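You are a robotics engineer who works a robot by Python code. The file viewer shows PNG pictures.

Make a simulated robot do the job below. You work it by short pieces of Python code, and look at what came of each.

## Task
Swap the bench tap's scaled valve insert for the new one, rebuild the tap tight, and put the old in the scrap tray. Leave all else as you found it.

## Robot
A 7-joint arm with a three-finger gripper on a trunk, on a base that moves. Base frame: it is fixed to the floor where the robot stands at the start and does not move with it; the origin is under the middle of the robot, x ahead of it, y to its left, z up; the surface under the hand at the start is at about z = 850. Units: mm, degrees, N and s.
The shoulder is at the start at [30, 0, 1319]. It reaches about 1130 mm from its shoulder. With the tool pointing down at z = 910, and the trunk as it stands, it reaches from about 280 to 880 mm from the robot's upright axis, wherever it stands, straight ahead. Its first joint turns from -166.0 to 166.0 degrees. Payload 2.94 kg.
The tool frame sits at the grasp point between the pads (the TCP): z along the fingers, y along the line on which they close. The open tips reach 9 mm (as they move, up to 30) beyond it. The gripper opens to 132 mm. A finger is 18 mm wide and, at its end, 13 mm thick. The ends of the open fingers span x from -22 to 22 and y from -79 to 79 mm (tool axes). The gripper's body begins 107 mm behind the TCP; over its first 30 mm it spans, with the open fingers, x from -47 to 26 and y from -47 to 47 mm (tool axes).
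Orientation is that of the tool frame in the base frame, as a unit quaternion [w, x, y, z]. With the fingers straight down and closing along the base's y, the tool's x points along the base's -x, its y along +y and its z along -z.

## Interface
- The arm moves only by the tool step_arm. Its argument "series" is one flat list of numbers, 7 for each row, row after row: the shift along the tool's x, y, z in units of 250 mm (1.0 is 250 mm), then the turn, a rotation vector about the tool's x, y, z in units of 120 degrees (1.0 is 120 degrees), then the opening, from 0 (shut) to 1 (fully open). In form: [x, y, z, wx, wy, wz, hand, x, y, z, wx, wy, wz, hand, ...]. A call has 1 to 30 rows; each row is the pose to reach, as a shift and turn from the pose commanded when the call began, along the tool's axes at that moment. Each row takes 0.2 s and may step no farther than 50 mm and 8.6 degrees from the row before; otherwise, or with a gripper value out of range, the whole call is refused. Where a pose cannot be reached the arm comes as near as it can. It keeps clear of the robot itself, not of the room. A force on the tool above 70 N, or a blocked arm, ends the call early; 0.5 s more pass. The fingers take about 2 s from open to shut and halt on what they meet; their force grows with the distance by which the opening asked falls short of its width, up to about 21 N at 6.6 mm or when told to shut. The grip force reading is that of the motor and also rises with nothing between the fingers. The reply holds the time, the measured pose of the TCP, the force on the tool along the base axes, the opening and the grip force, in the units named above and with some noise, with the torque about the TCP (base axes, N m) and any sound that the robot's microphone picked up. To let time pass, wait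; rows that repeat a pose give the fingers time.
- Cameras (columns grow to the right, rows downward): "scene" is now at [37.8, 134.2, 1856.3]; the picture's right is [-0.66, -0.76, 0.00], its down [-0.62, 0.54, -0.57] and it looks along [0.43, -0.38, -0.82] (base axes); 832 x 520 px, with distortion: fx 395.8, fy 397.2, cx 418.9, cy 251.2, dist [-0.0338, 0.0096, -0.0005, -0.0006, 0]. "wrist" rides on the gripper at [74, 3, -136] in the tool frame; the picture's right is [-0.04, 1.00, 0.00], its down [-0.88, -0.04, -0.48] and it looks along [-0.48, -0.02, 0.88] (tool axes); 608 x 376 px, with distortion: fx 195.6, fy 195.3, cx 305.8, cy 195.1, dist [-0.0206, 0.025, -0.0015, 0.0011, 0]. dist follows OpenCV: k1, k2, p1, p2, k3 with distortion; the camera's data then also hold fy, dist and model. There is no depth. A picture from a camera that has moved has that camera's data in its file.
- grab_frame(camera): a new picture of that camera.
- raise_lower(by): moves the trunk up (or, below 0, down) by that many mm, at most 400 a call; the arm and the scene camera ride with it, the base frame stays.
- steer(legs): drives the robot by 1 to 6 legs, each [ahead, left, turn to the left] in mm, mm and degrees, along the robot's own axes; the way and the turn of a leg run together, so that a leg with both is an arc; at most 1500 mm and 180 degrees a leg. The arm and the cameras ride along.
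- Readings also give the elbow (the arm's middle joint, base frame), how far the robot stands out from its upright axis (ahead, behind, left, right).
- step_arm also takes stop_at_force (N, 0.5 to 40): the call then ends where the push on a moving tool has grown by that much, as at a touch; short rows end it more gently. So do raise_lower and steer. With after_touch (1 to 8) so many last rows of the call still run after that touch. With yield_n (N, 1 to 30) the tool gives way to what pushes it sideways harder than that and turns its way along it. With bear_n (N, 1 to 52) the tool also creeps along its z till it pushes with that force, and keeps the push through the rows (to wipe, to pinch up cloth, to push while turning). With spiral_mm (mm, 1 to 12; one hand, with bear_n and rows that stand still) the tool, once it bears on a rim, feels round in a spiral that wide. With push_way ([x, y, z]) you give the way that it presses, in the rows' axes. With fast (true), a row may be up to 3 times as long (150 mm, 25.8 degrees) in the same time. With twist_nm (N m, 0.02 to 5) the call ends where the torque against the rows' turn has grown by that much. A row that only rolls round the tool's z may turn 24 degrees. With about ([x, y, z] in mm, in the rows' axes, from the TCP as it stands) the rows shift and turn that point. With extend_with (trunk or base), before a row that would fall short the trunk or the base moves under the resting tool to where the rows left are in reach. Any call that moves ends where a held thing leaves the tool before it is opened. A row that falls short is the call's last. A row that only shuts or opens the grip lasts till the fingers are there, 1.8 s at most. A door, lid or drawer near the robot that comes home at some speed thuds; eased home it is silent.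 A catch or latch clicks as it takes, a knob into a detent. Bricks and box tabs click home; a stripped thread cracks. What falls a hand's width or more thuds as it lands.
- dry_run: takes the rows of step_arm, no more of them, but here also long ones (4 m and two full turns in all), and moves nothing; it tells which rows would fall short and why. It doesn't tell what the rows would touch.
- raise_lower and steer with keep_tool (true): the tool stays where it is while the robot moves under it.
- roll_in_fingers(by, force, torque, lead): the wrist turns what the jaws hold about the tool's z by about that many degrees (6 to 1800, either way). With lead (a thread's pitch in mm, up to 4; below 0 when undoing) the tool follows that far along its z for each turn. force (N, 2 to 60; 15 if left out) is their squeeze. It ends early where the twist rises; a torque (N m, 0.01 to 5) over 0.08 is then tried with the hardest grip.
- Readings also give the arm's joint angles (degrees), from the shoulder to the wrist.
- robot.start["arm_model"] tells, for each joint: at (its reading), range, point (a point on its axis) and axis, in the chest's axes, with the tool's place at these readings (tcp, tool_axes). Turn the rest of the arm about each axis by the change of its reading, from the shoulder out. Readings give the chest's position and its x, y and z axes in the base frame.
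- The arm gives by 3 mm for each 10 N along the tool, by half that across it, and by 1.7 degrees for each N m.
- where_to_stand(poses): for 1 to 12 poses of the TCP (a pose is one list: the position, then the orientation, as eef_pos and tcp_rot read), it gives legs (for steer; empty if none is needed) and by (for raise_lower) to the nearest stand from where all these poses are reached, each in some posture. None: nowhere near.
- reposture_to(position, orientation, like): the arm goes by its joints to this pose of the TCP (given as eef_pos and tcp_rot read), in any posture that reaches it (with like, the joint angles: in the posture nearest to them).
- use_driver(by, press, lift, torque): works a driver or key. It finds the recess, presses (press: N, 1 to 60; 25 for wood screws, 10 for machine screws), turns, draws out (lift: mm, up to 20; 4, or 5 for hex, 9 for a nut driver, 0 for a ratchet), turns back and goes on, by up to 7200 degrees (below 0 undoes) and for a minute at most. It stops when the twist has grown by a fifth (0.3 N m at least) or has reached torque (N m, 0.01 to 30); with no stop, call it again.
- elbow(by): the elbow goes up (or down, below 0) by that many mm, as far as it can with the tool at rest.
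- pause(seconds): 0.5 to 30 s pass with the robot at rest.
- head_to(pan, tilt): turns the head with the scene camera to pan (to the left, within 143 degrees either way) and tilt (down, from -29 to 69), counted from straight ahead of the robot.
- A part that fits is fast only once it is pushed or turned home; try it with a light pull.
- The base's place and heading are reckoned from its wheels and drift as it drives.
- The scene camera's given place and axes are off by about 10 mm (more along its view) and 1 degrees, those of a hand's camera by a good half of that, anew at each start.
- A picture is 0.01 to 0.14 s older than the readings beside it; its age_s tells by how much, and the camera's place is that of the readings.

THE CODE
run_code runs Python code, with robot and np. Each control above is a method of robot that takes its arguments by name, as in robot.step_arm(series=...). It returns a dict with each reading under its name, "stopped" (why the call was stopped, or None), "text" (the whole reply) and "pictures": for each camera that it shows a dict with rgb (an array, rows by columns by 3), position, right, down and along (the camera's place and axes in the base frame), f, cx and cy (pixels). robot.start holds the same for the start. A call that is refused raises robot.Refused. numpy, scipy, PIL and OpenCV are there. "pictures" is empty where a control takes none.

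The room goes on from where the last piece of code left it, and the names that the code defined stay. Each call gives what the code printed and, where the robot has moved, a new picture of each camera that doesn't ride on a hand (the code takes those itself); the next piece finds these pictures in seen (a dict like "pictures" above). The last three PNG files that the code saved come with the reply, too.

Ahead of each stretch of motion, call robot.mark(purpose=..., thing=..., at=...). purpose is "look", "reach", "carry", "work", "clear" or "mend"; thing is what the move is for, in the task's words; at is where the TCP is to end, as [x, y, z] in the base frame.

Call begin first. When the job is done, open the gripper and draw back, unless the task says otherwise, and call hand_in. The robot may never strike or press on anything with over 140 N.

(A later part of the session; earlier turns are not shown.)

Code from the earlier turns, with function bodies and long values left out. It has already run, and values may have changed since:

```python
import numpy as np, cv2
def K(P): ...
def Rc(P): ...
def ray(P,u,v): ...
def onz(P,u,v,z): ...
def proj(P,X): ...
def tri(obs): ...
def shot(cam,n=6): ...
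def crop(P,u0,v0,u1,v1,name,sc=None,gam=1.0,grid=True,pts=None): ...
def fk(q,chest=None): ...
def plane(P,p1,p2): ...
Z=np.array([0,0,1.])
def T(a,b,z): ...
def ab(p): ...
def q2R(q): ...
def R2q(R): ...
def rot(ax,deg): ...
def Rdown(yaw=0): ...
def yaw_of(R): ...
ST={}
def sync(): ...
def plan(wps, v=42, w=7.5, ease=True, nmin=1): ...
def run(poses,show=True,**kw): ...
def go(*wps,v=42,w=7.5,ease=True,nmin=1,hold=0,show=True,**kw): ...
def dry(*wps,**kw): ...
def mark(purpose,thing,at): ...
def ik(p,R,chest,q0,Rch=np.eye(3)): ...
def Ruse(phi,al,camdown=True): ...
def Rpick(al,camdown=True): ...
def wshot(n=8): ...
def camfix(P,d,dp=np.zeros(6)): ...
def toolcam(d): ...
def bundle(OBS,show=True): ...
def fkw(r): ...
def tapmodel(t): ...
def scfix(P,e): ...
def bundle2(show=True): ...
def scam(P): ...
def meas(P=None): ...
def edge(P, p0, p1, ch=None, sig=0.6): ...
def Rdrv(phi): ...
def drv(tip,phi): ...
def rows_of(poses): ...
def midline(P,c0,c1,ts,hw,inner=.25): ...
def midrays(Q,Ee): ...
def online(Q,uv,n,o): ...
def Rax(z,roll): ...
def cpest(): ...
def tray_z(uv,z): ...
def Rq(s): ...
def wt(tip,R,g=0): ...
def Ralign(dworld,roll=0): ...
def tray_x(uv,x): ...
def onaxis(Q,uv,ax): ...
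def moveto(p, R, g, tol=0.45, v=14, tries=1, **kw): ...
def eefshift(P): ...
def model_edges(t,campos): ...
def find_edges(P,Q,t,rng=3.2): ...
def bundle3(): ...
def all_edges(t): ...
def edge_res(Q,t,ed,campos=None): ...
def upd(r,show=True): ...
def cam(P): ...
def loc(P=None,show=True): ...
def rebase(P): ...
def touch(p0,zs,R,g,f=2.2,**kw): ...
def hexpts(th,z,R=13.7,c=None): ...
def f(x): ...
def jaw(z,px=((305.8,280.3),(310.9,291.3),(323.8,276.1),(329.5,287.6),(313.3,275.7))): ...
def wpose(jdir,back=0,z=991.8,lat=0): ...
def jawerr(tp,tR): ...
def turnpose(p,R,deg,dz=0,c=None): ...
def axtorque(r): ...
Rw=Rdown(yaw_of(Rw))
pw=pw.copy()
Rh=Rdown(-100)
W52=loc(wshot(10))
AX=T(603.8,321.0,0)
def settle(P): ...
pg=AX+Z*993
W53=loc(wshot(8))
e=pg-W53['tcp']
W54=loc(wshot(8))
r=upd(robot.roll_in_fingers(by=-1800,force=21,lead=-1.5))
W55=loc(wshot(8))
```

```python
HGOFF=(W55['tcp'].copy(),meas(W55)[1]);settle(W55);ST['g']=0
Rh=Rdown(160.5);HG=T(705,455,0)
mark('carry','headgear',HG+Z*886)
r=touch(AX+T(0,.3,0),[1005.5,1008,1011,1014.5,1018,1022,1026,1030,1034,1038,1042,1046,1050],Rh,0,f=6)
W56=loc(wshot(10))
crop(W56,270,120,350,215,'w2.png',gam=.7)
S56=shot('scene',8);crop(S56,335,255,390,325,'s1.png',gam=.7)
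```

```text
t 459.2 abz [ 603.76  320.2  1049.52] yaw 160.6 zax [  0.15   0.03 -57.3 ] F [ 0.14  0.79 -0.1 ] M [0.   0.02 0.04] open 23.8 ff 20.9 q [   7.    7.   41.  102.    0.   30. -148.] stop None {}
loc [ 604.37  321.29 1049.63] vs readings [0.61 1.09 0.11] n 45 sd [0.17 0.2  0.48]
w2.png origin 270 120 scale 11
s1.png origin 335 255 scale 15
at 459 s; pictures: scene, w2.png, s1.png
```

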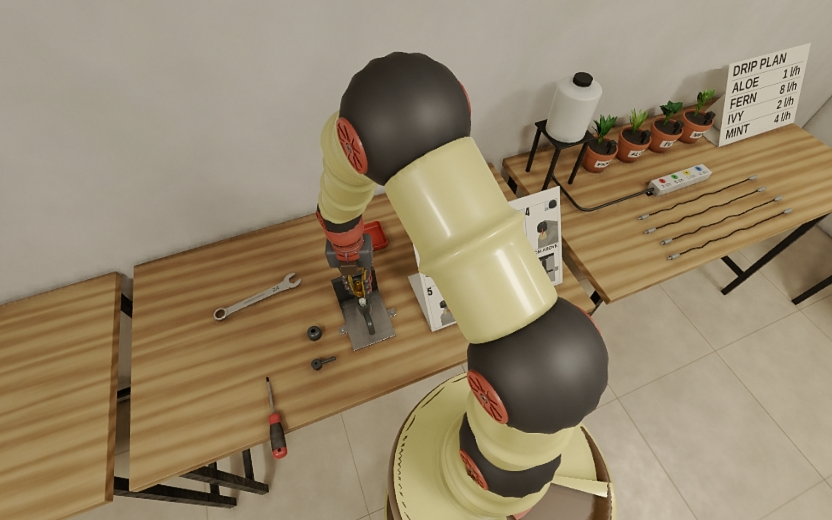

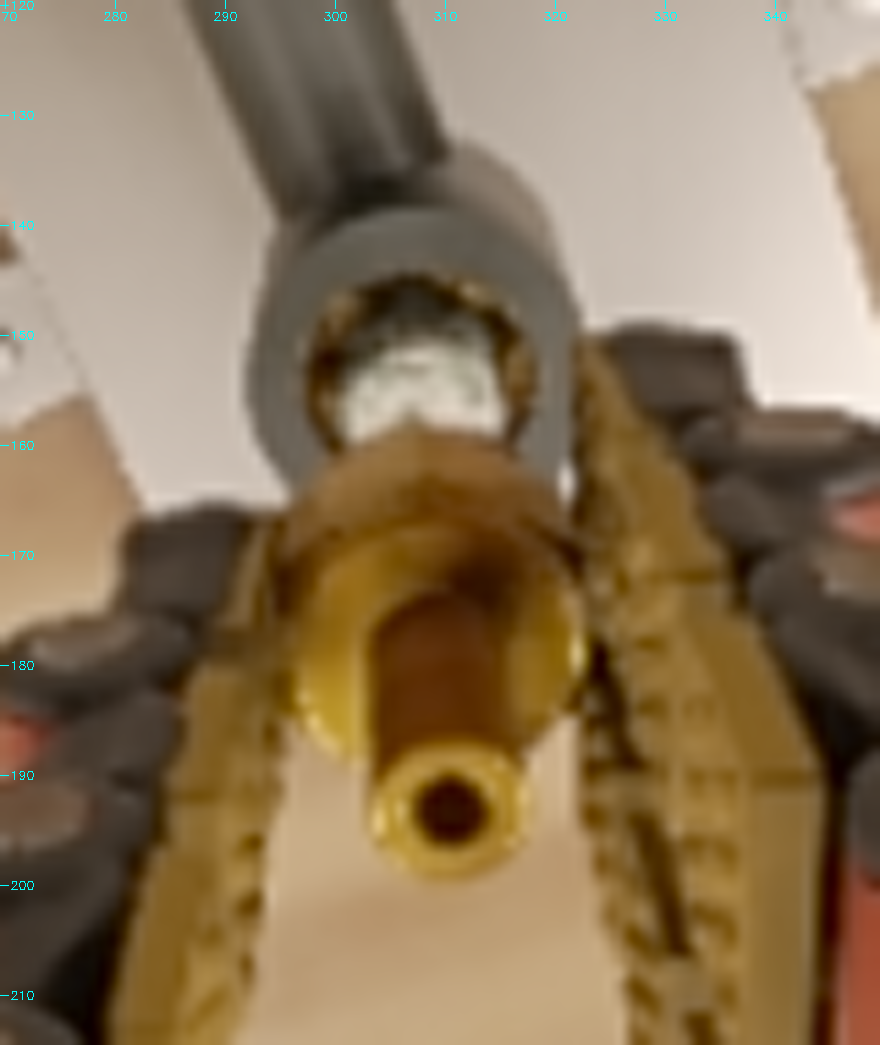

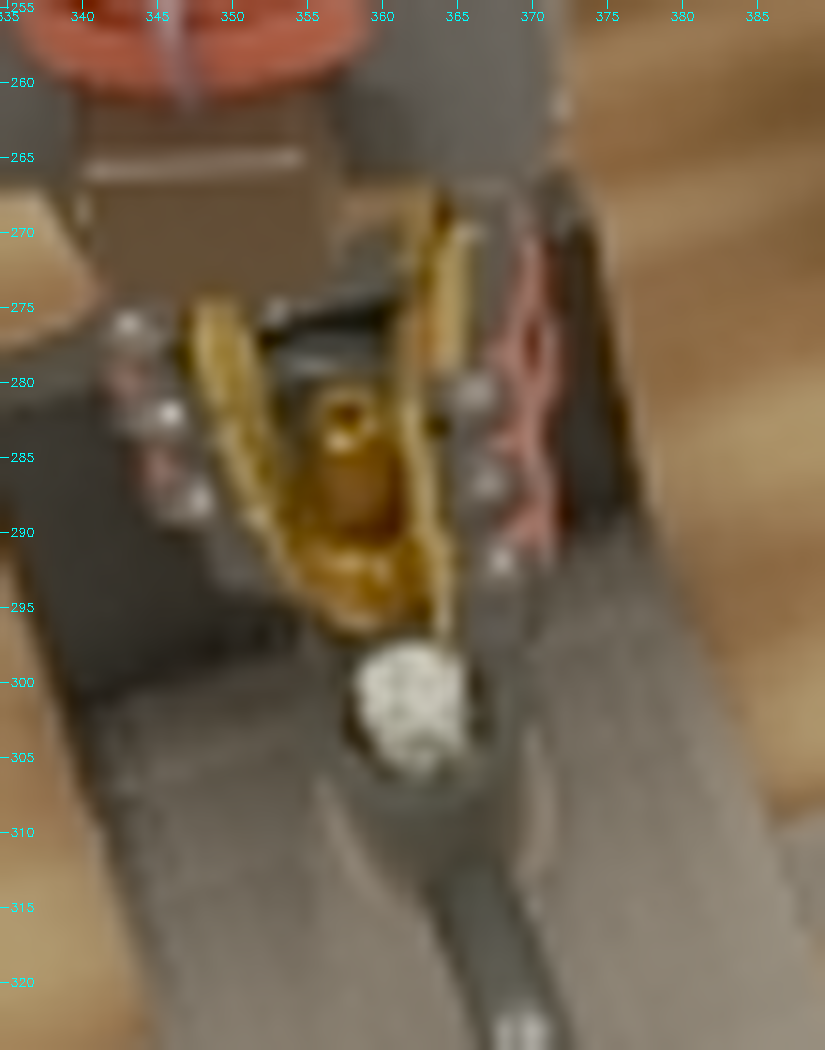

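```python
settle(W56);Rg2=Rdown(125)
go((T(650,395,1035),Rdown(148),0),(T(700,450,950),Rdown(130),0),(HG+Z*899,Rg2,0),v=32)
r=touch(HG,np.arange(897,880,-1.2),Rg2,0)
HGPUT=(ST['p'].copy(),ST['R'].copy())
W57=wshot(6)
crop(W57,270,120,350,215,'w2.png',gam=.7)
```

```text
t 461.7 abz [704.09 455.57 899.97] yaw 125.0 zax [ -0.06  -0.18 -57.3 ] F [-0.41 -0.04 -0.5 ] M [0.01 0.03 0.01] open 23.8 ff 20.7 q [  -4.   37.   38.   75.   -0.   29. -102.] stop None {}
t 464.0 abz [704.65 454.8  889.67] yaw 125.0 zax [  0.04  -0.12 -57.3 ] F [-0.1   0.28 -0.3 ] M [-0.   -0.02  0.04] open 23.8 ff 21.0 q [  -4.   38.   38.   74.   -0.   29. -102.] stop stopped in row 9: the force on the tool changed by as much as was asked; the commanded pose now lies on the row's line, as far along as the tool got {}
w2.png origin 270 120 scale 11
at 464 s; pictures: scene, w2.png
```

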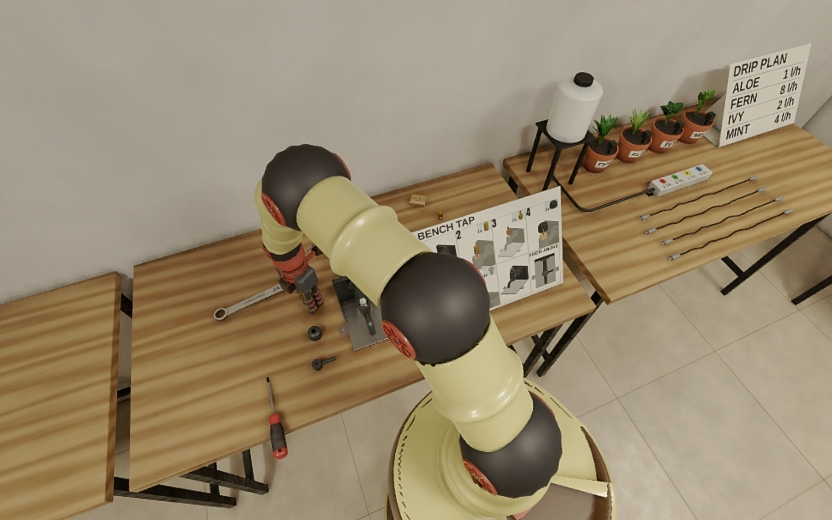

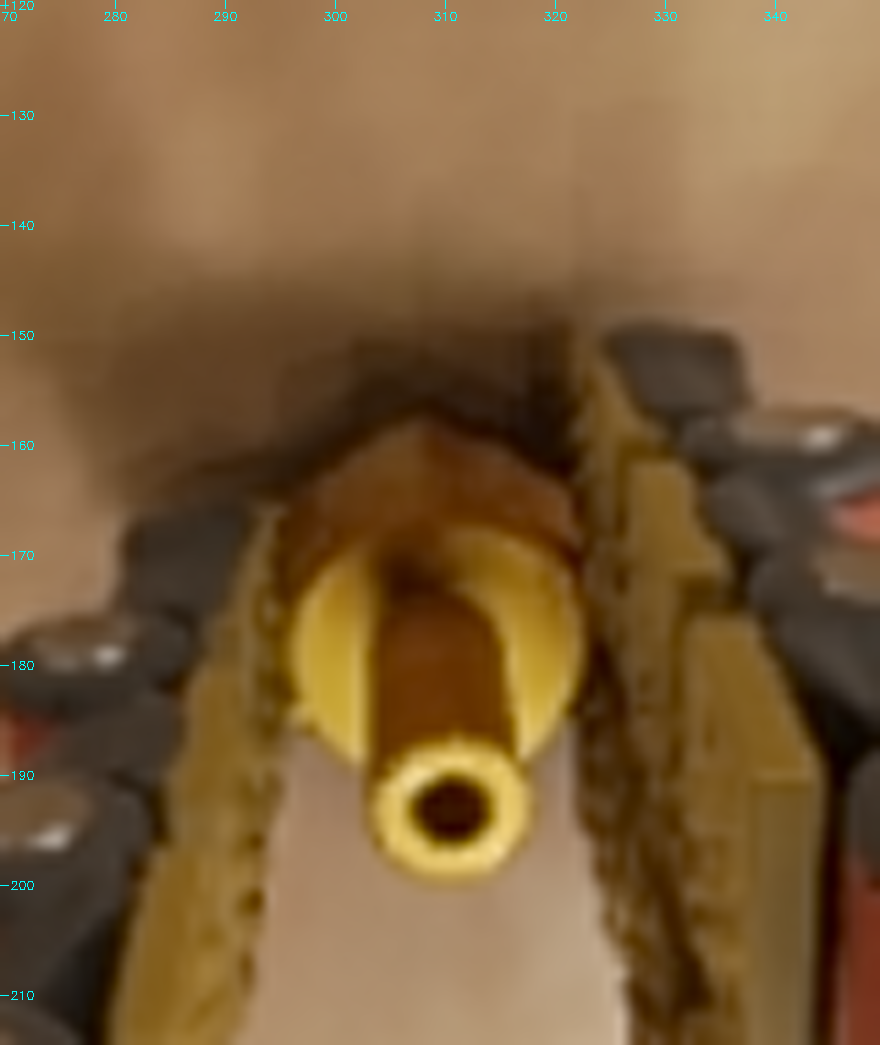

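```python
mark('clear','headgear',HG+Z*950)
run([(ST['cp']-Z*.4,Rg2,36)])
W58=wshot(6)
Ri=Rdown(45)
mark('reach','old valve insert',AX+Z*992)
go((ST['cp']+Z*62,Rg2,36),(T(660,400,1025),Rdown(85),33),(AX+Z*1022,Ri,31))
W59=loc(wshot(10))
crop(W58,270,120,350,215,'w.png',gam=.7)
crop(W59,275,125,345,195,'w2.png',gam=.7,pts=proj(cam(W59),[AX+Z*960.5,AX+Z*975]))
```

```text
t 464.9 abz [704.18 454.43 889.46] yaw 125.1 zax [ -0.21  -0.11 -57.3 ] F [ 0.44 -0.05  1.5 ] M [ 0.02 -0.02  0.03] open 35.7 ff 0.0 q [  -4.   38.   38.   74.   -0.   29. -102.] stop None {}
t 468.3 abz [ 601.61  320.91 1023.29] yaw 45.2 zax [  0.32   0.18 -57.3 ] F [ 0.92 -0.2   0.3 ] M [0.01 0.03 0.03] open 30.3 ff 0.1 q [  7.  10.  43. 101.   0.  26. -33.] stop None {}
loc [ 601.79  320.7  1022.73] vs readings [ 0.18 -0.2  -0.55] n 77 sd [0.18 0.17 0.26]
w.png origin 270 120 scale 11
w2.png origin 275 125 scale 15
at 468 s; pictures: scene, w.png, w2.png
```

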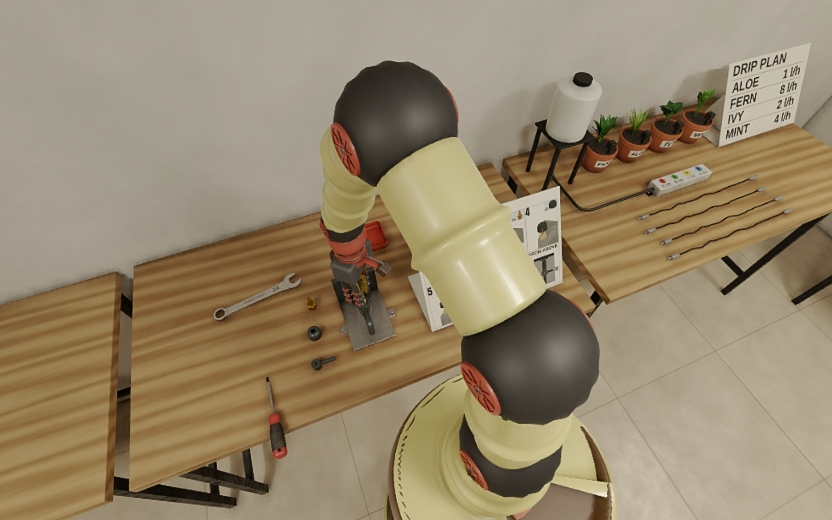

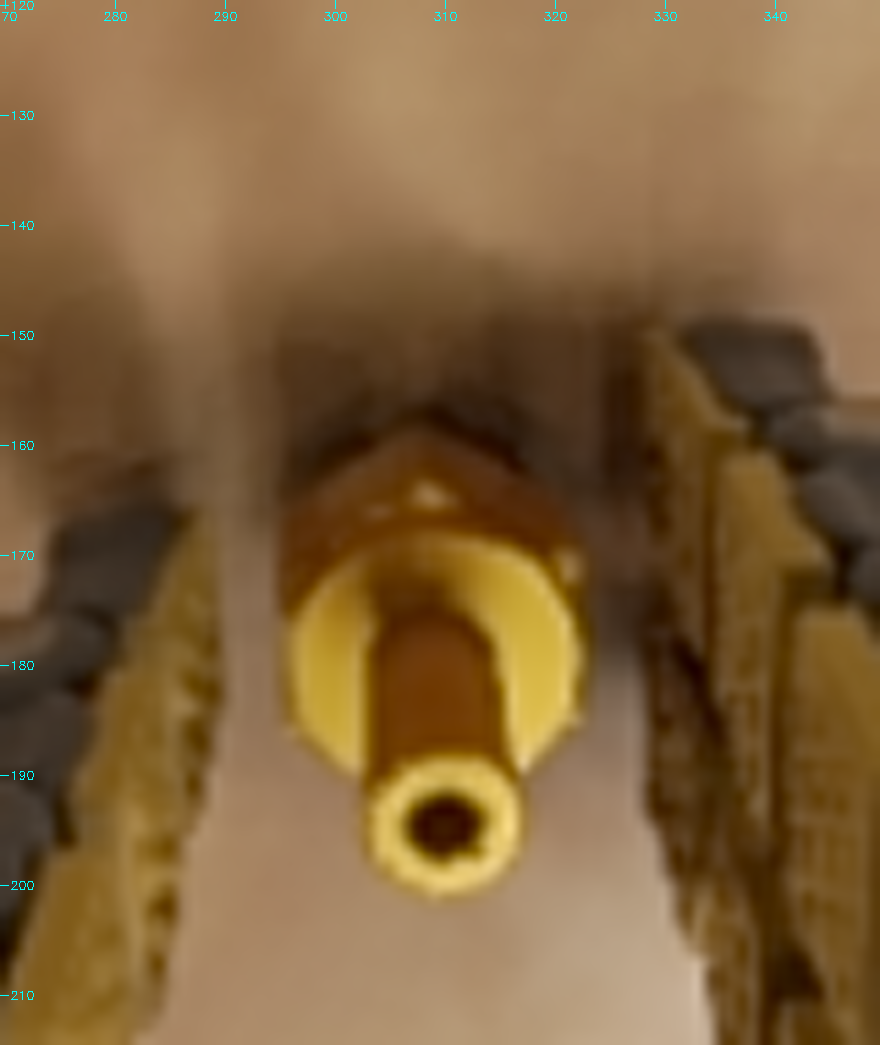

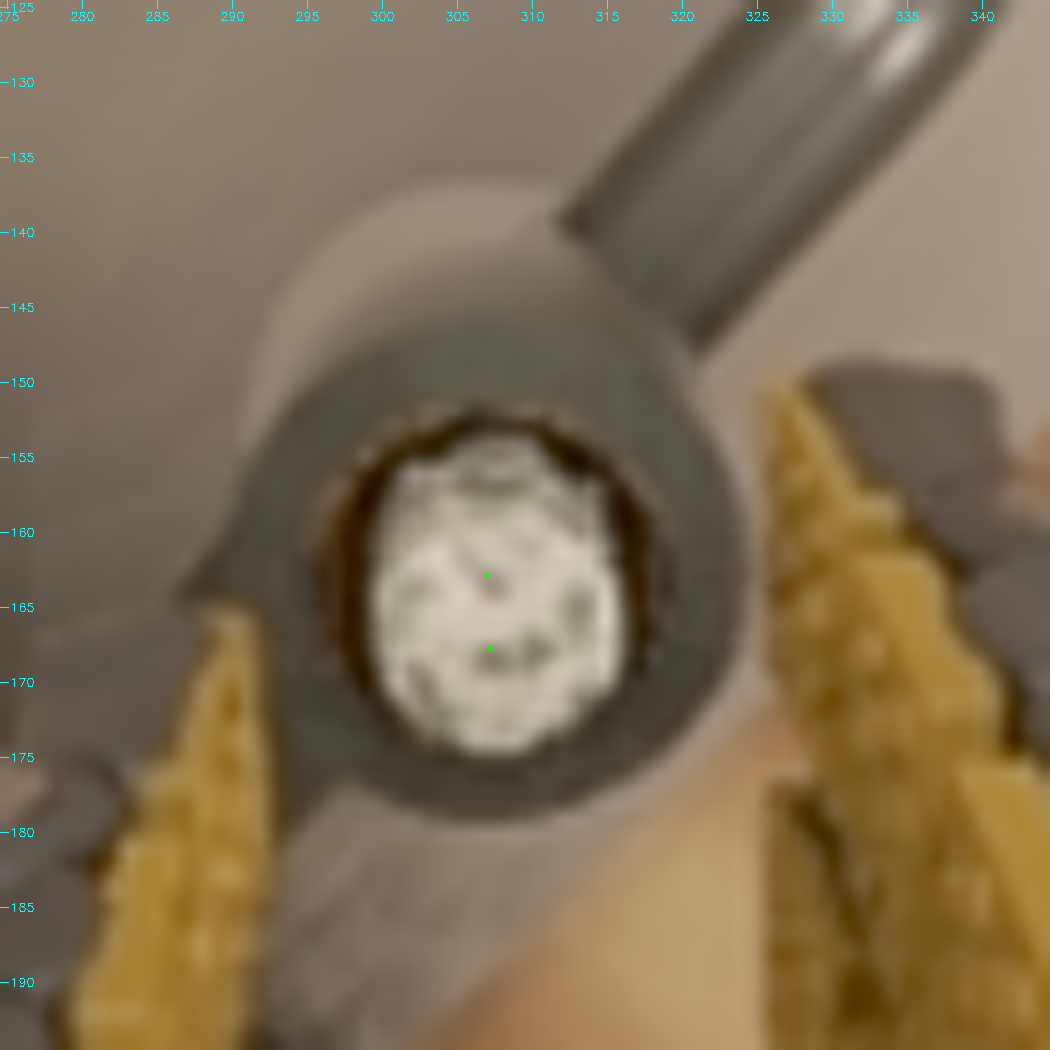

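```python
import inspect
print(ST)
print(ab(ST['p']), ab(ST['cp']))
```

```text
{'r': {'stopped': None, 'text': "time_s: 468.3\neef_pos: [674.5, 98.4, 1024.1]\ntcp_rot: [0.003, -0.22, 0.975, 0.0]\nforce: [0.8, -0.5, 0.3]\ntorque: [0.02, 0.02, 0.03]\nopening: 30.3\nfinger_force: 0.1\njoint angles: [6.8, 9.5, 42.7, 101.0, 0.2, 26.3, -32.8]\nelbow: [449.0, 124.1, 1644.6]\njoints allow a turn about the tool's z of: [200.0, -140.0]\ntrunk travel left (down, up): [-382.0, 158.0]\nrobot x, y, heading: [178.7, 152.8, -0.0]\nstands out: [551.0, 301.0, 272.0, 272.0]\nchest position: [185.5, 155.7, 1317.5]\nchest axes: [[1.0, -0.0044, -0.0042], [0.0044, 1.0, -0.0004], [0.0042, 0.0004, 1.0]]\nhead pan, tilt: [-41.0, 54.8]", 'time_s': 468.3, 'eef_pos': [674.5, 98.4, 1024.1], 'tcp_rot': [0.003, -0.22, 0.975, 0.0], 'force': [0.8, -0.5, 0.3], 'torque': [0.02, 0.02, 0.03], 'opening': 30.3, 'finger_force': 0.1, 'joint angles': [6.8, 9.5, 42.7, 101.0, 0.2, 26.3, -32.8], 'elbow': [449.0, 124.1, 1644.6], "joints allow a turn about the tool's z of": [200.0, -140.0], 'trunk travel left (down, up)': [-382.0, 158.0], 'robot x, y, heading': [178.7, 152.8, -0.0], 'stands out': [551.0, 301.0, 272.0, 272.0], 'chest position': [185.5, 155.7, 1317.5], 'chest axes': [[1.0, -0.0044, -0.0042], [0.0044, 1.0, -0.0004], [0.0042, 0.0004, 1.0]], 'head pan, tilt': [-41.0, 54.8], 'pictures': {}}, 'p': array([ 674.54,   99.51, 1023.29]), 'R': array([[-0.9 , -0.43,  0.01],
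       [-0.43,  0.9 ,  0.  ],
       [-0.01, -0.  , -1.  ]]), 'q': array([  6.8,   9.5,  42.7, 101. ,   0.2,  26.3, -32.8]), 'g': 31.0, 'cp': array([ 676.64,   98.86, 1022.  ]), 'cR': array([[-0.9 , -0.43,  0.  ],
       [-0.43,  0.9 ,  0.  ],
       [-0.  ,  0.  , -1.  ]]), 'ep': array([ 674.5,   98.4, 1024.1])}
[ 601.61  320.91 1023.29] [ 603.8  321.  1022. ]
at 468 s; pictures: none, as the robot has not moved
```

```python
S=shot('scene',8)
crop(S,0,0,832,520,'s.png',sc=2,gam=0.8)
W=wshot(8)
crop(W,0,0,608,376,'w.png',sc=2,gam=0.8)
```

```text
s.png origin 0 0 scale 2
w.png origin 0 0 scale 2
at 468 s; pictures: s.png, w.png
```

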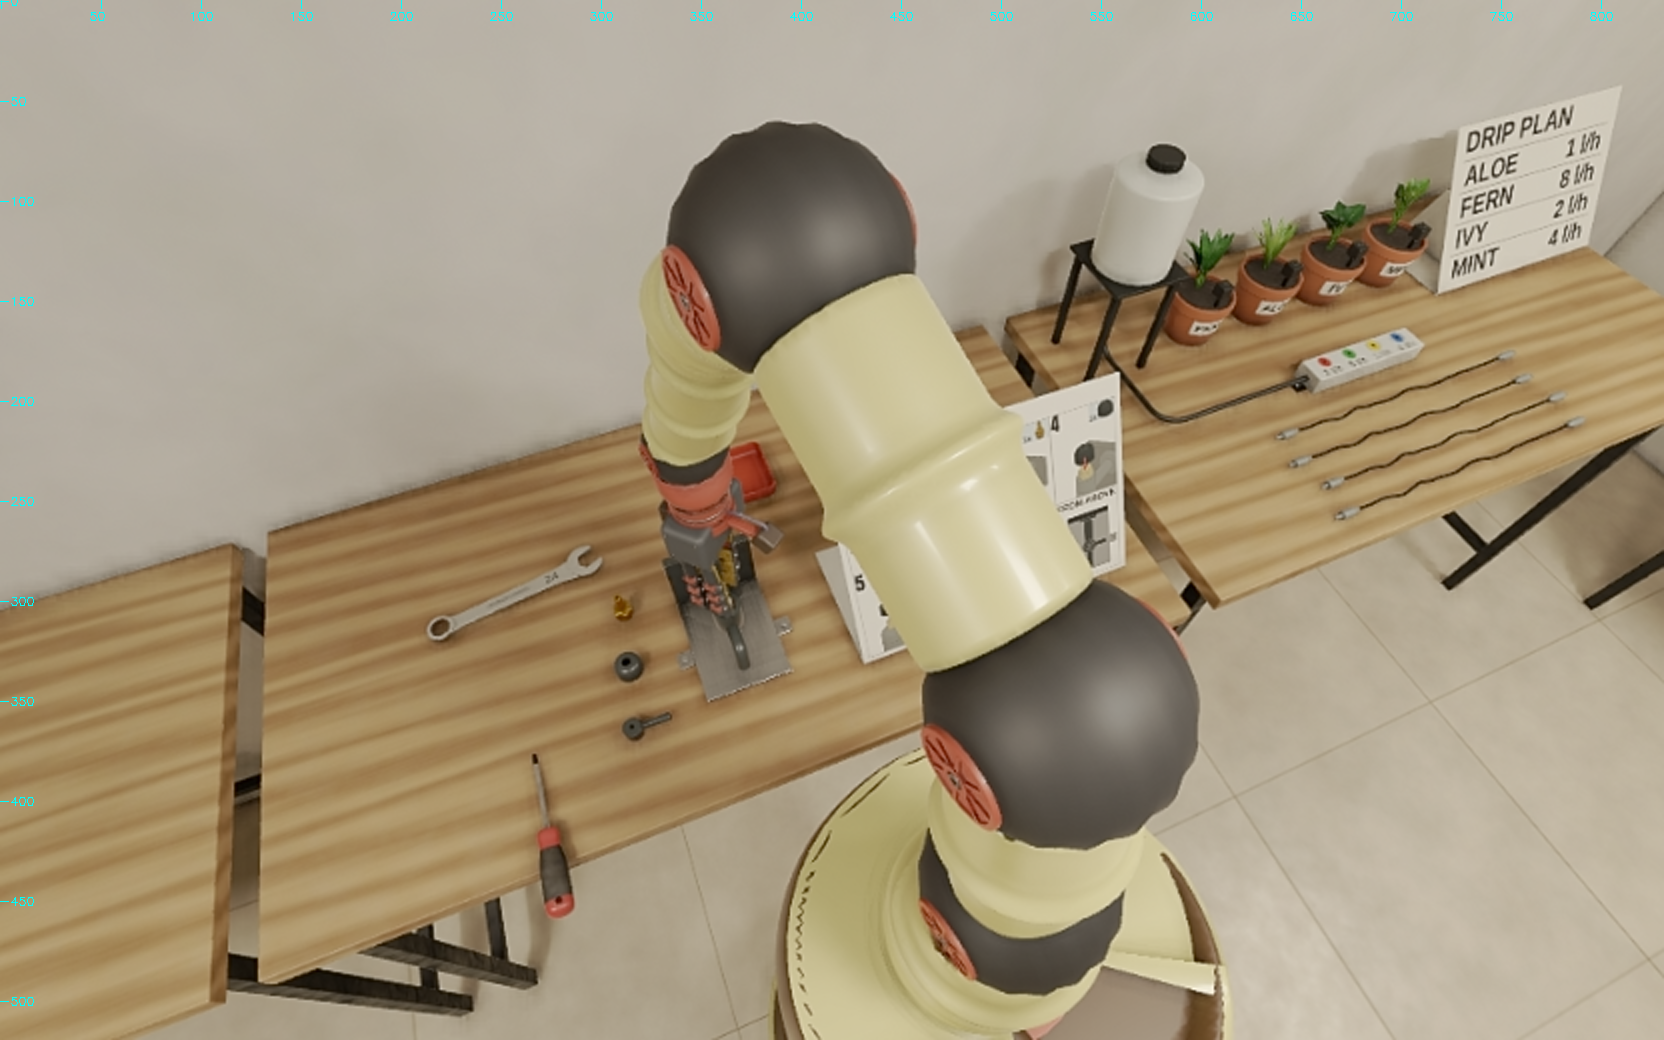

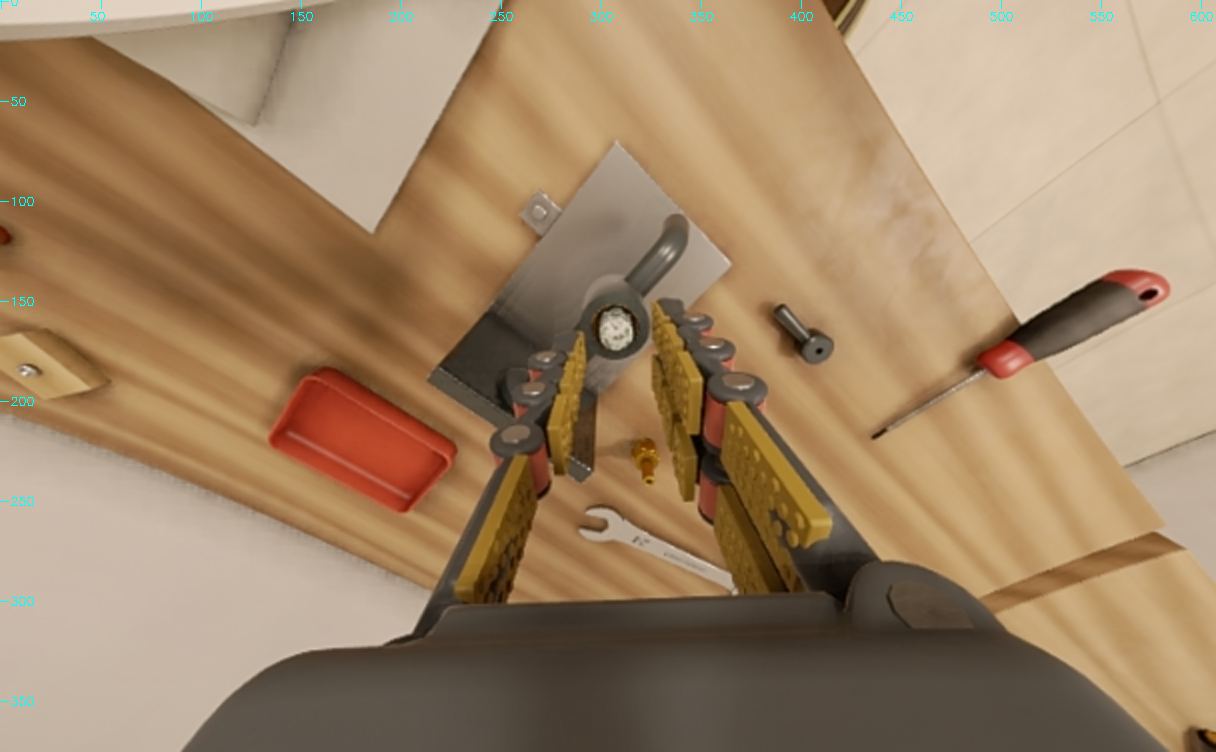

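```python
W=loc(wshot(12));Q=cam(W)
crop(W,270,125,350,205,'w.png',gam=0.8)
for z in (870,875,880):
    print(z,[ab(onz(Q,u/2,v/2,z)).round(0) for u,v in [(318,362),(460,452),(408,516),(265,438)]])
crop(W,120,170,240,270,'w2.png',gam=0.8)
print(ab(onaxis(Q,(308,164.5),AX)))
```

```text
loc [ 601.79  320.71 1022.72] vs readings [ 0.18 -0.2  -0.56] n 77 sd [0.18 0.17 0.26]
w.png origin 270 125 scale 13
870 [array([813., 185., 870.]), array([815., 321., 870.]), array([925., 325., 870.]), array([920., 181., 870.])]
875 [array([808., 187., 875.]), array([811., 320., 875.]), array([918., 324., 875.]), array([914., 182., 875.])]
880 [array([804., 188., 880.]), array([806., 319., 880.]), array([912., 323., 880.]), array([907., 184., 880.])]
w2.png origin 120 170 scale 11
[603.11 321.68 965.76]
at 468 s; pictures: w.png, w2.png
```

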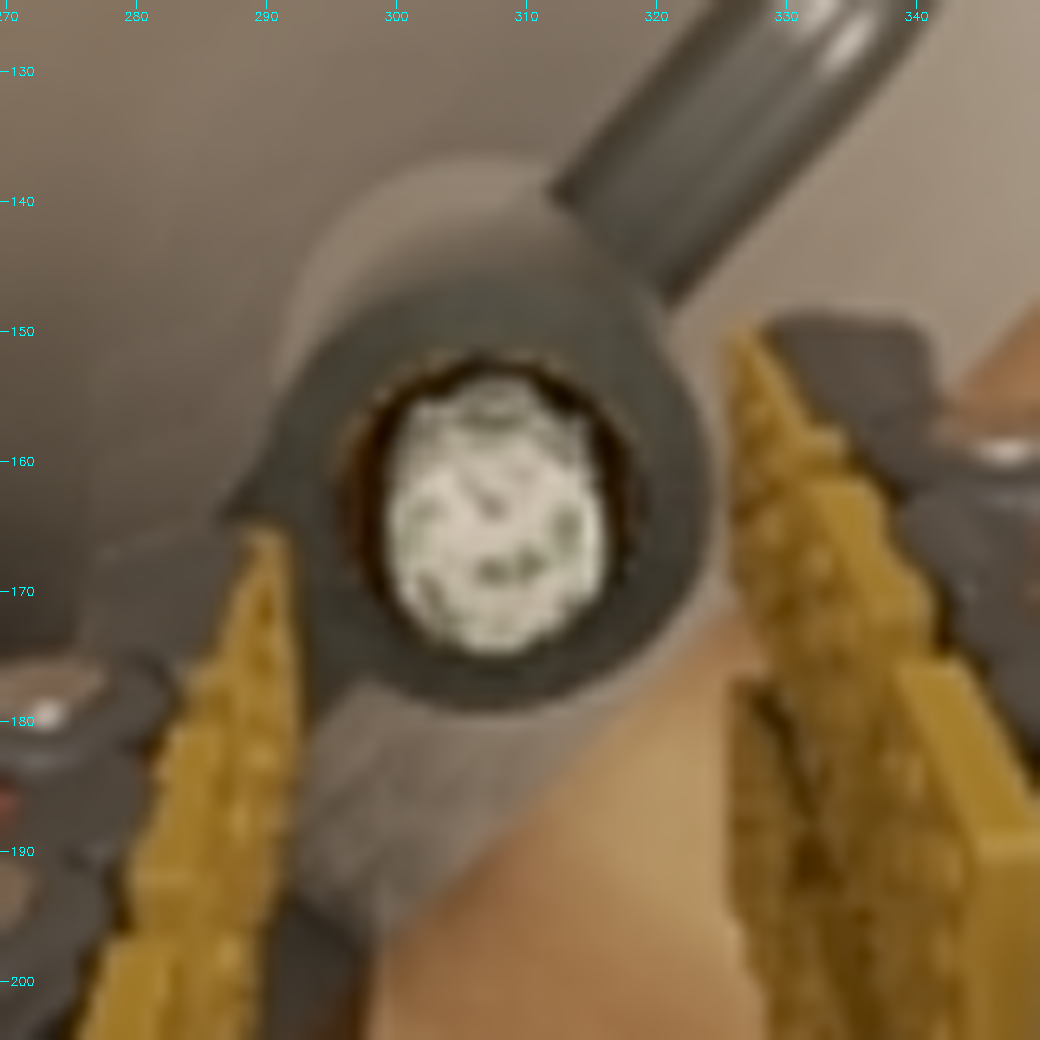

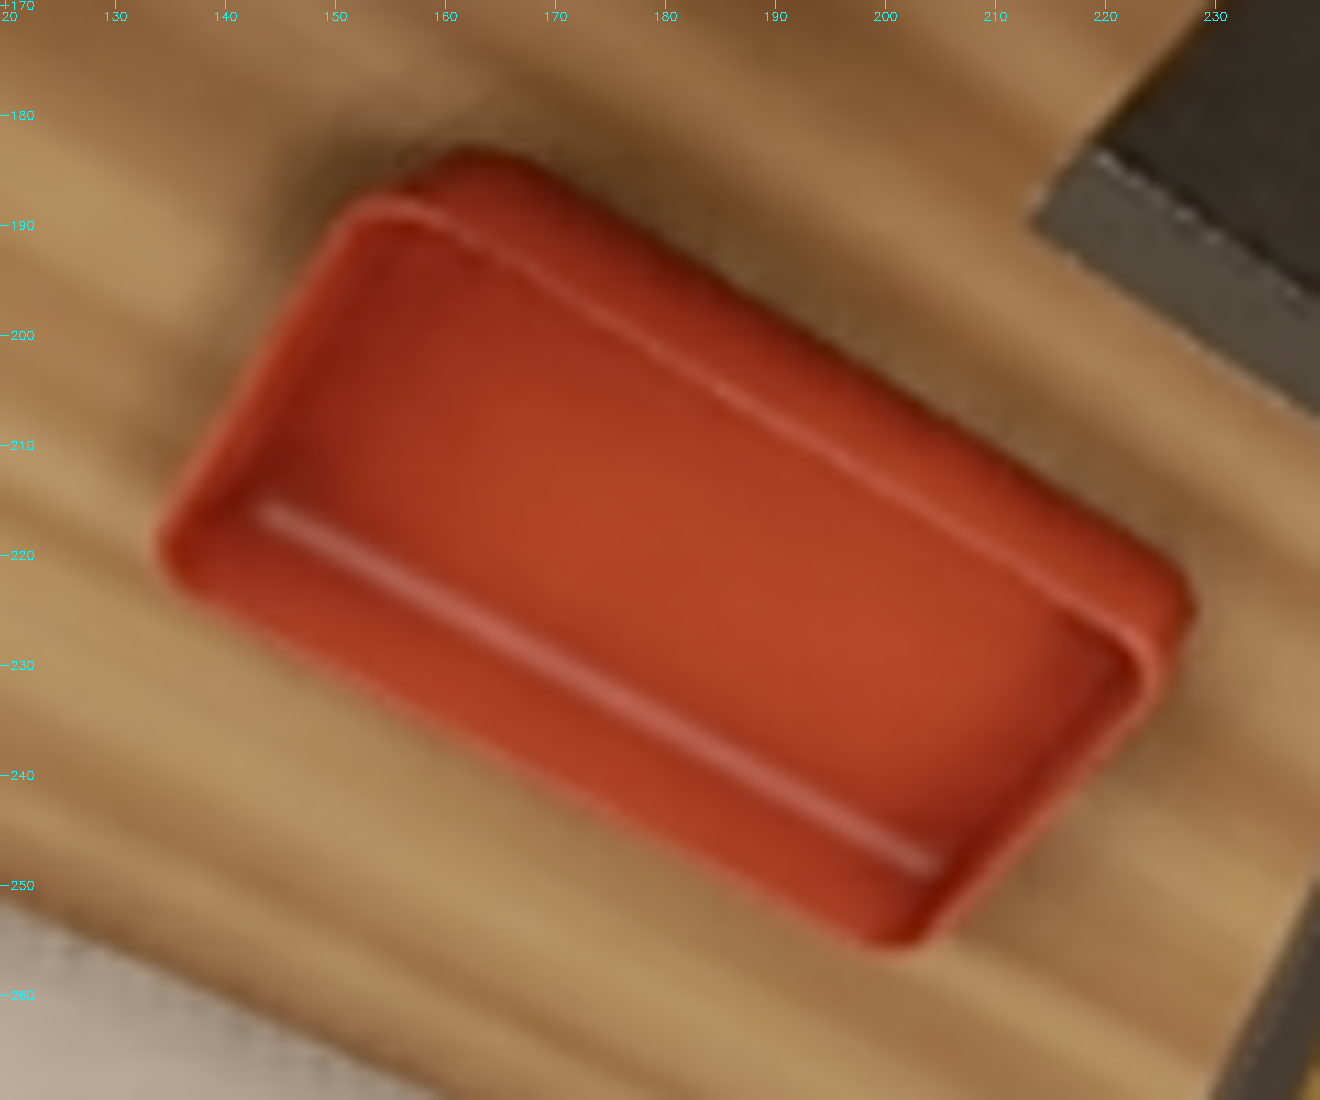

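```python
print(ab(onaxis(Q,(307.8,166.5),AX)))
settle(W);R=Rdown(45)
p=AX.copy();p[2]=992.3;p=p-R[:,1]*1.0
mark('reach','old valve insert',p)
r=go((p+Z*14,R,28),(p,R,26),v=14)
r=run([(p,R,0)])
W60=loc(wshot(8));crop(W60,240,130,380,260,'w.png',gam=0.8)
```

```text
[603.34 321.46 971.58]
t 469.6 abz [606.77 320.53 992.81] yaw 44.7 zax [ -0.56  -0.18 -57.3 ] F [-0.18 -0.38  0.1 ] M [ 0.01 -0.01  0.03] open 26.9 ff 0.0 q [  7.  13.  44.  98.  -0.  25. -32.] stop None {}
t 470.6 abz [605.77 319.98 992.5 ] yaw 44.7 zax [ -0.42   0.11 -57.3 ] F [-0.91 -0.11 -0.8 ] M [0.02 0.02 0.01] open 15.9 ff 20.1 q [  7.  13.  44.  99.   1.  24. -33.] stop None {'mean force': [-0.22, 0.18, 0.12]}
loc [605.39 319.95 992.02] vs readings [-0.39 -0.03 -0.48] n 82 sd [0.16 0.14 0.19]
w.png origin 240 130 scale 8
at 471 s; pictures: scene, w.png
```

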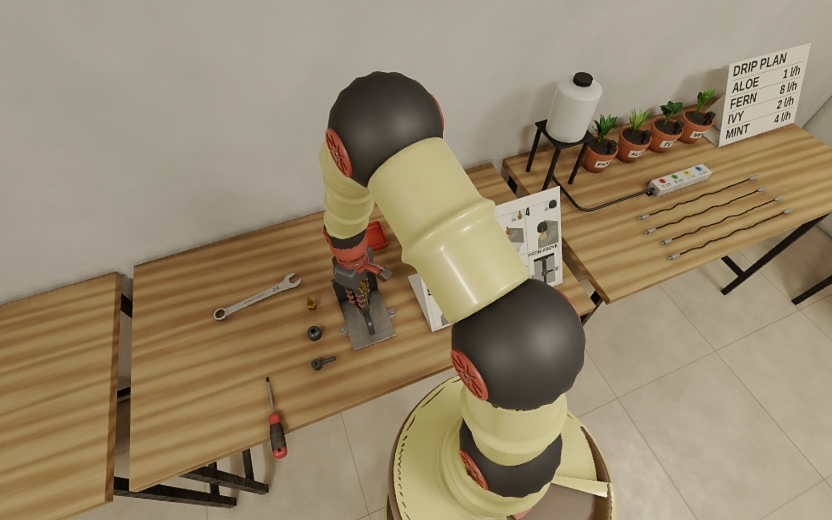

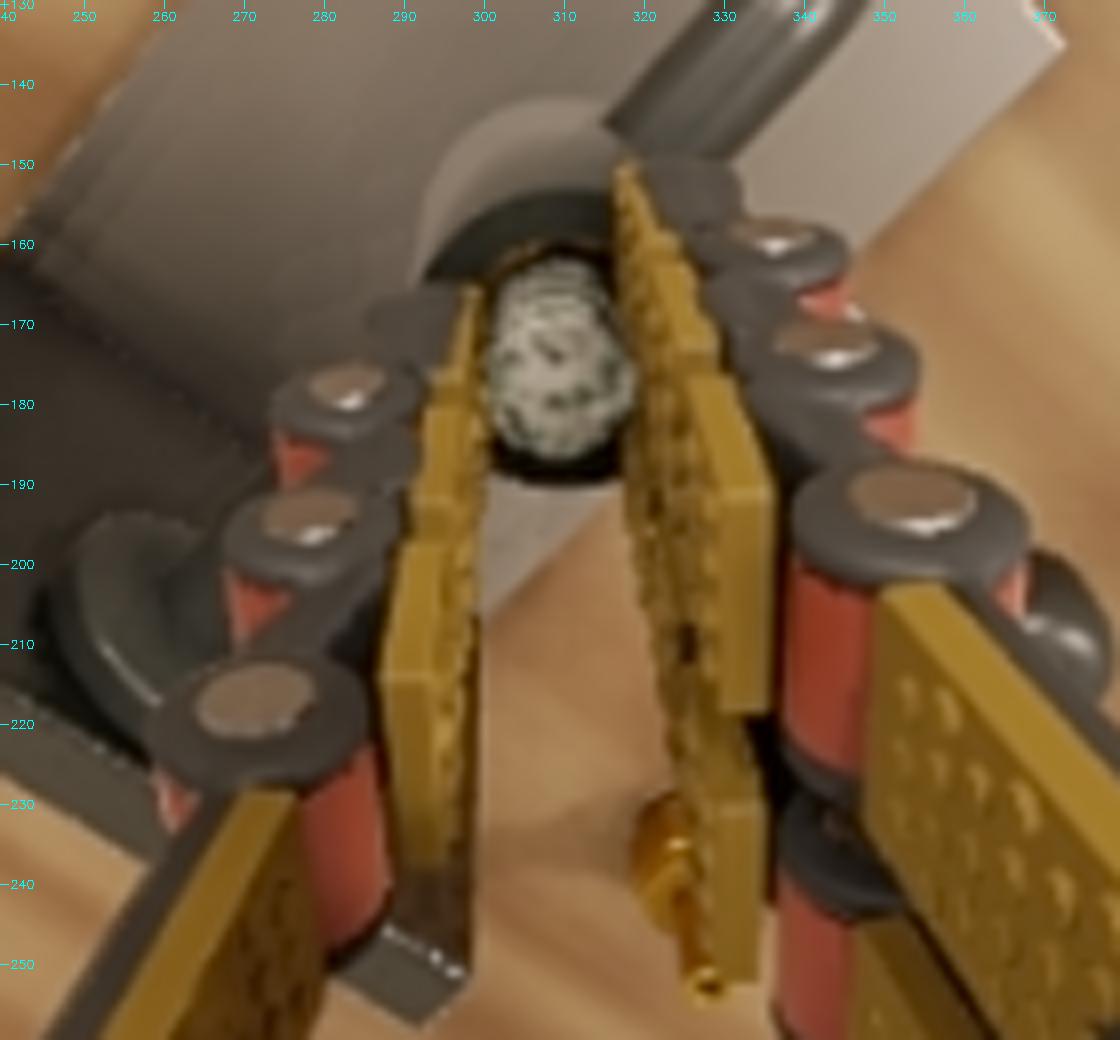

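```python
p=ST['cp'].copy();R=ST['cR'].copy()
mark('carry','old valve insert',T(868,254,895))
r=run([(p+Z*h,R,0) for h in (3,7,12,17,22,27,32,37,42)],stop_at_force=12)
W61=loc(wshot(10));crop(W61,260,120,360,220,'w.png',gam=0.8)
```

```text
t 472.9 abz [ 607.13  319.61 1033.87] yaw 44.6 zax [ -0.48   0.12 -57.3 ] F [ 0.16 -0.15 -0.1 ] M [-0.02 -0.02 -0.02] open 15.9 ff 21.0 q [  7.   9.  42. 100.   1.  29. -33.] stop None {}
loc [ 606.26  319.84 1033.31] vs readings [-0.87  0.23 -0.56] n 69 sd [0.2  0.18 0.29]
w.png origin 260 120 scale 11
at 473 s; pictures: scene, w.png
```

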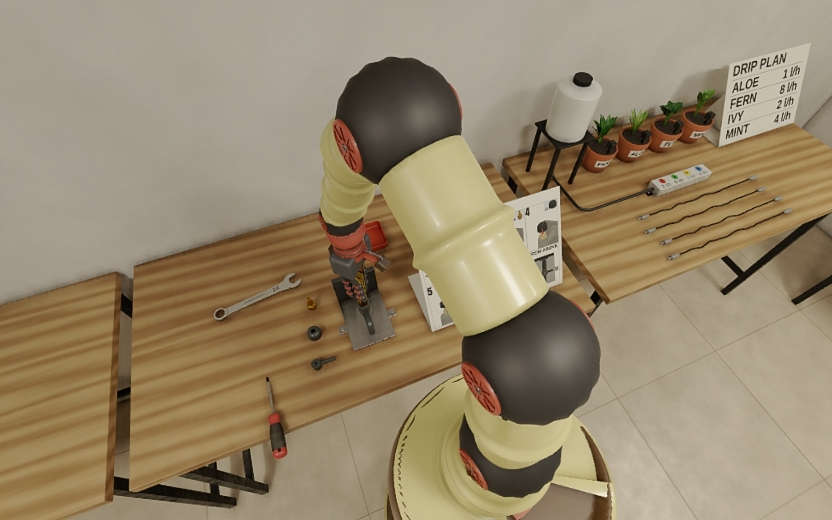

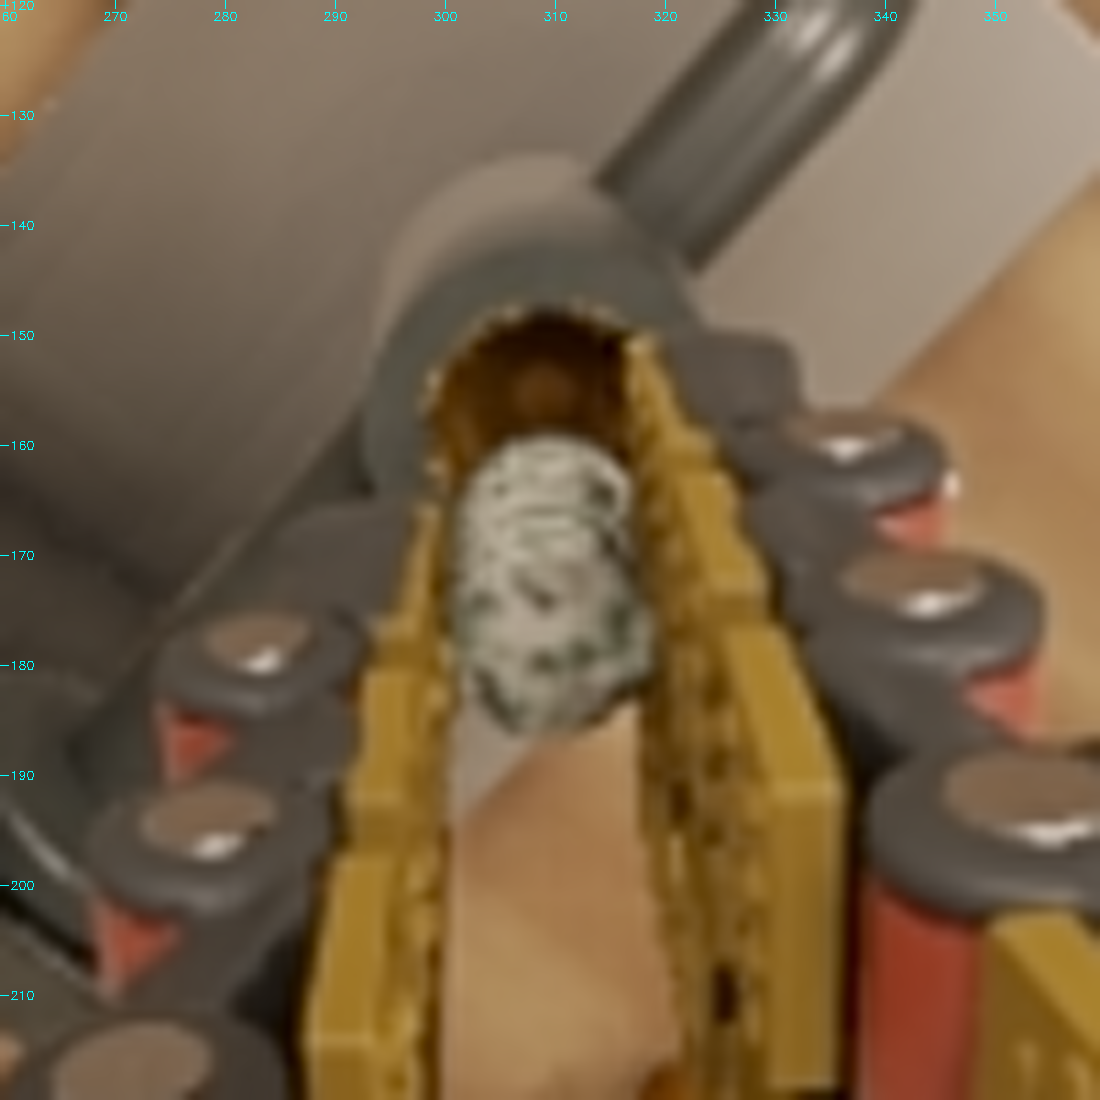

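```python
print('bottom front',tray_x((309.3,159.2),7.5),'top',tray_x((309.6,178.3),0))
R=Rdown(0)
r=go((T(690,305,1043),Rdown(32),0),(T(800,272,1015),Rdown(12),0),(T(862,255,955),R,0),(T(868,254,922),R,0))
W62=wshot(8);crop(W62,0,0,608,376,'w.png',sc=2,gam=0.8)
```

```text
bottom front [ 7.5   1.36 47.87] top [ 0.    0.52 18.17]
t 476.1 abz [868.54 252.38 920.49] yaw -0.1 zax [ -0.42  -0.25 -57.3 ] F [ 0.03  0.22 -0.3 ] M [0.01 0.   0.01] open 15.7 ff 21.0 q [17. 51. 27. 57. -0. 44.  3.] stop None {}
w.png origin 0 0 scale 2
at 476 s; pictures: scene, w.png
```

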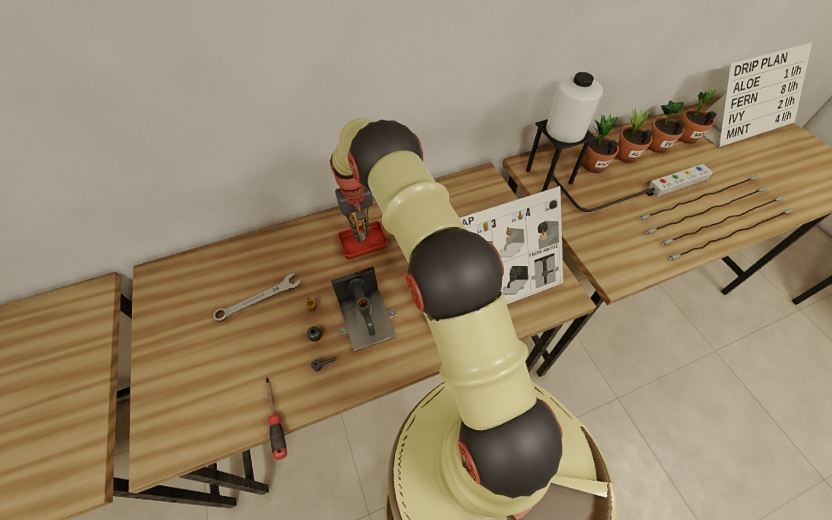

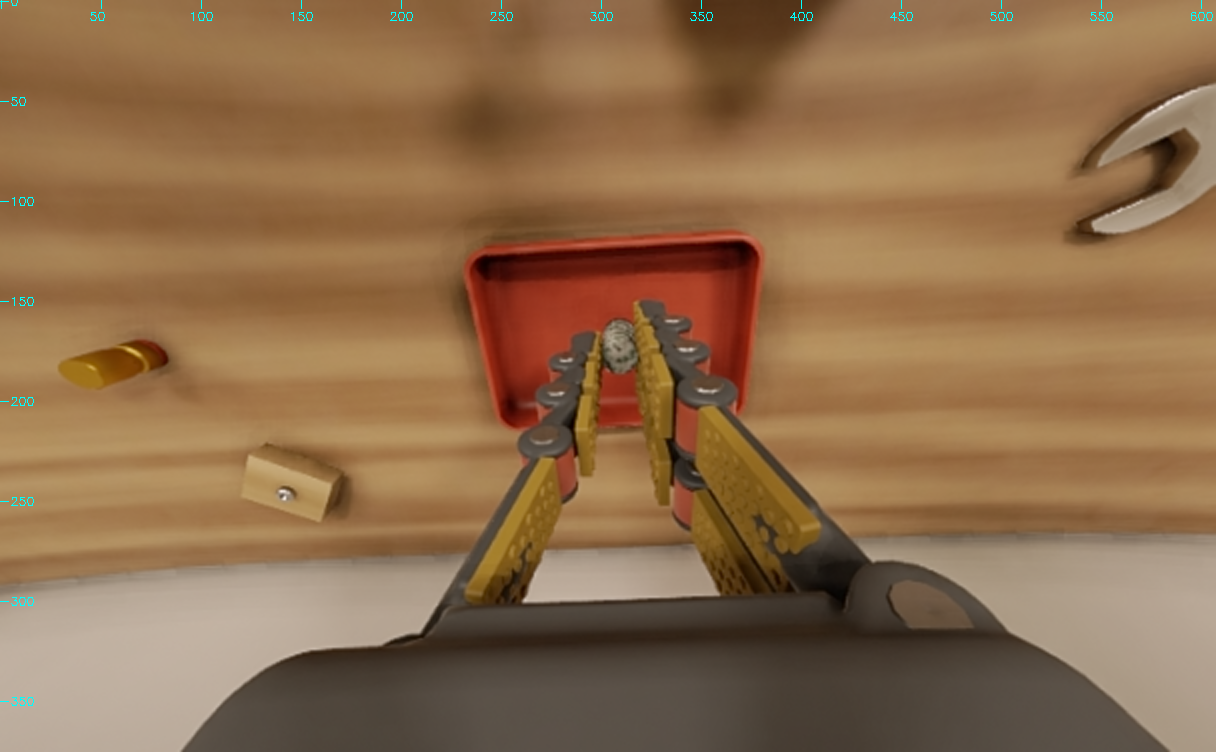

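```python
crop(W62,20,155,100,210,'w2.png',gam=0.8)
R=Rdown(0)
r=touch(T(868,254,0),[917,912,908,905,903,901.5,900,898.5,897],R,0,f=2.0)
W63=wshot(8);crop(W63,220,100,400,230,'w.png',gam=0.8)
```

```text
w2.png origin 20 155 scale 17
t 477.9 abz [868.61 253.73 900.61] yaw -0.0 zax [ -0.62  -0.27 -57.3 ] F [-0.91 -0.43  0.7 ] M [-0.   -0.02 -0.01] open 15.7 ff 21.2 q [16. 53. 27. 56. -0. 44.  3.] stop stopped in row 6: the force on the tool changed by as much as was asked; the commanded pose now lies on the row's line, as far along as the tool got {}
w.png origin 220 100 scale 7
at 478 s; pictures: scene, w2.png, w.png
```

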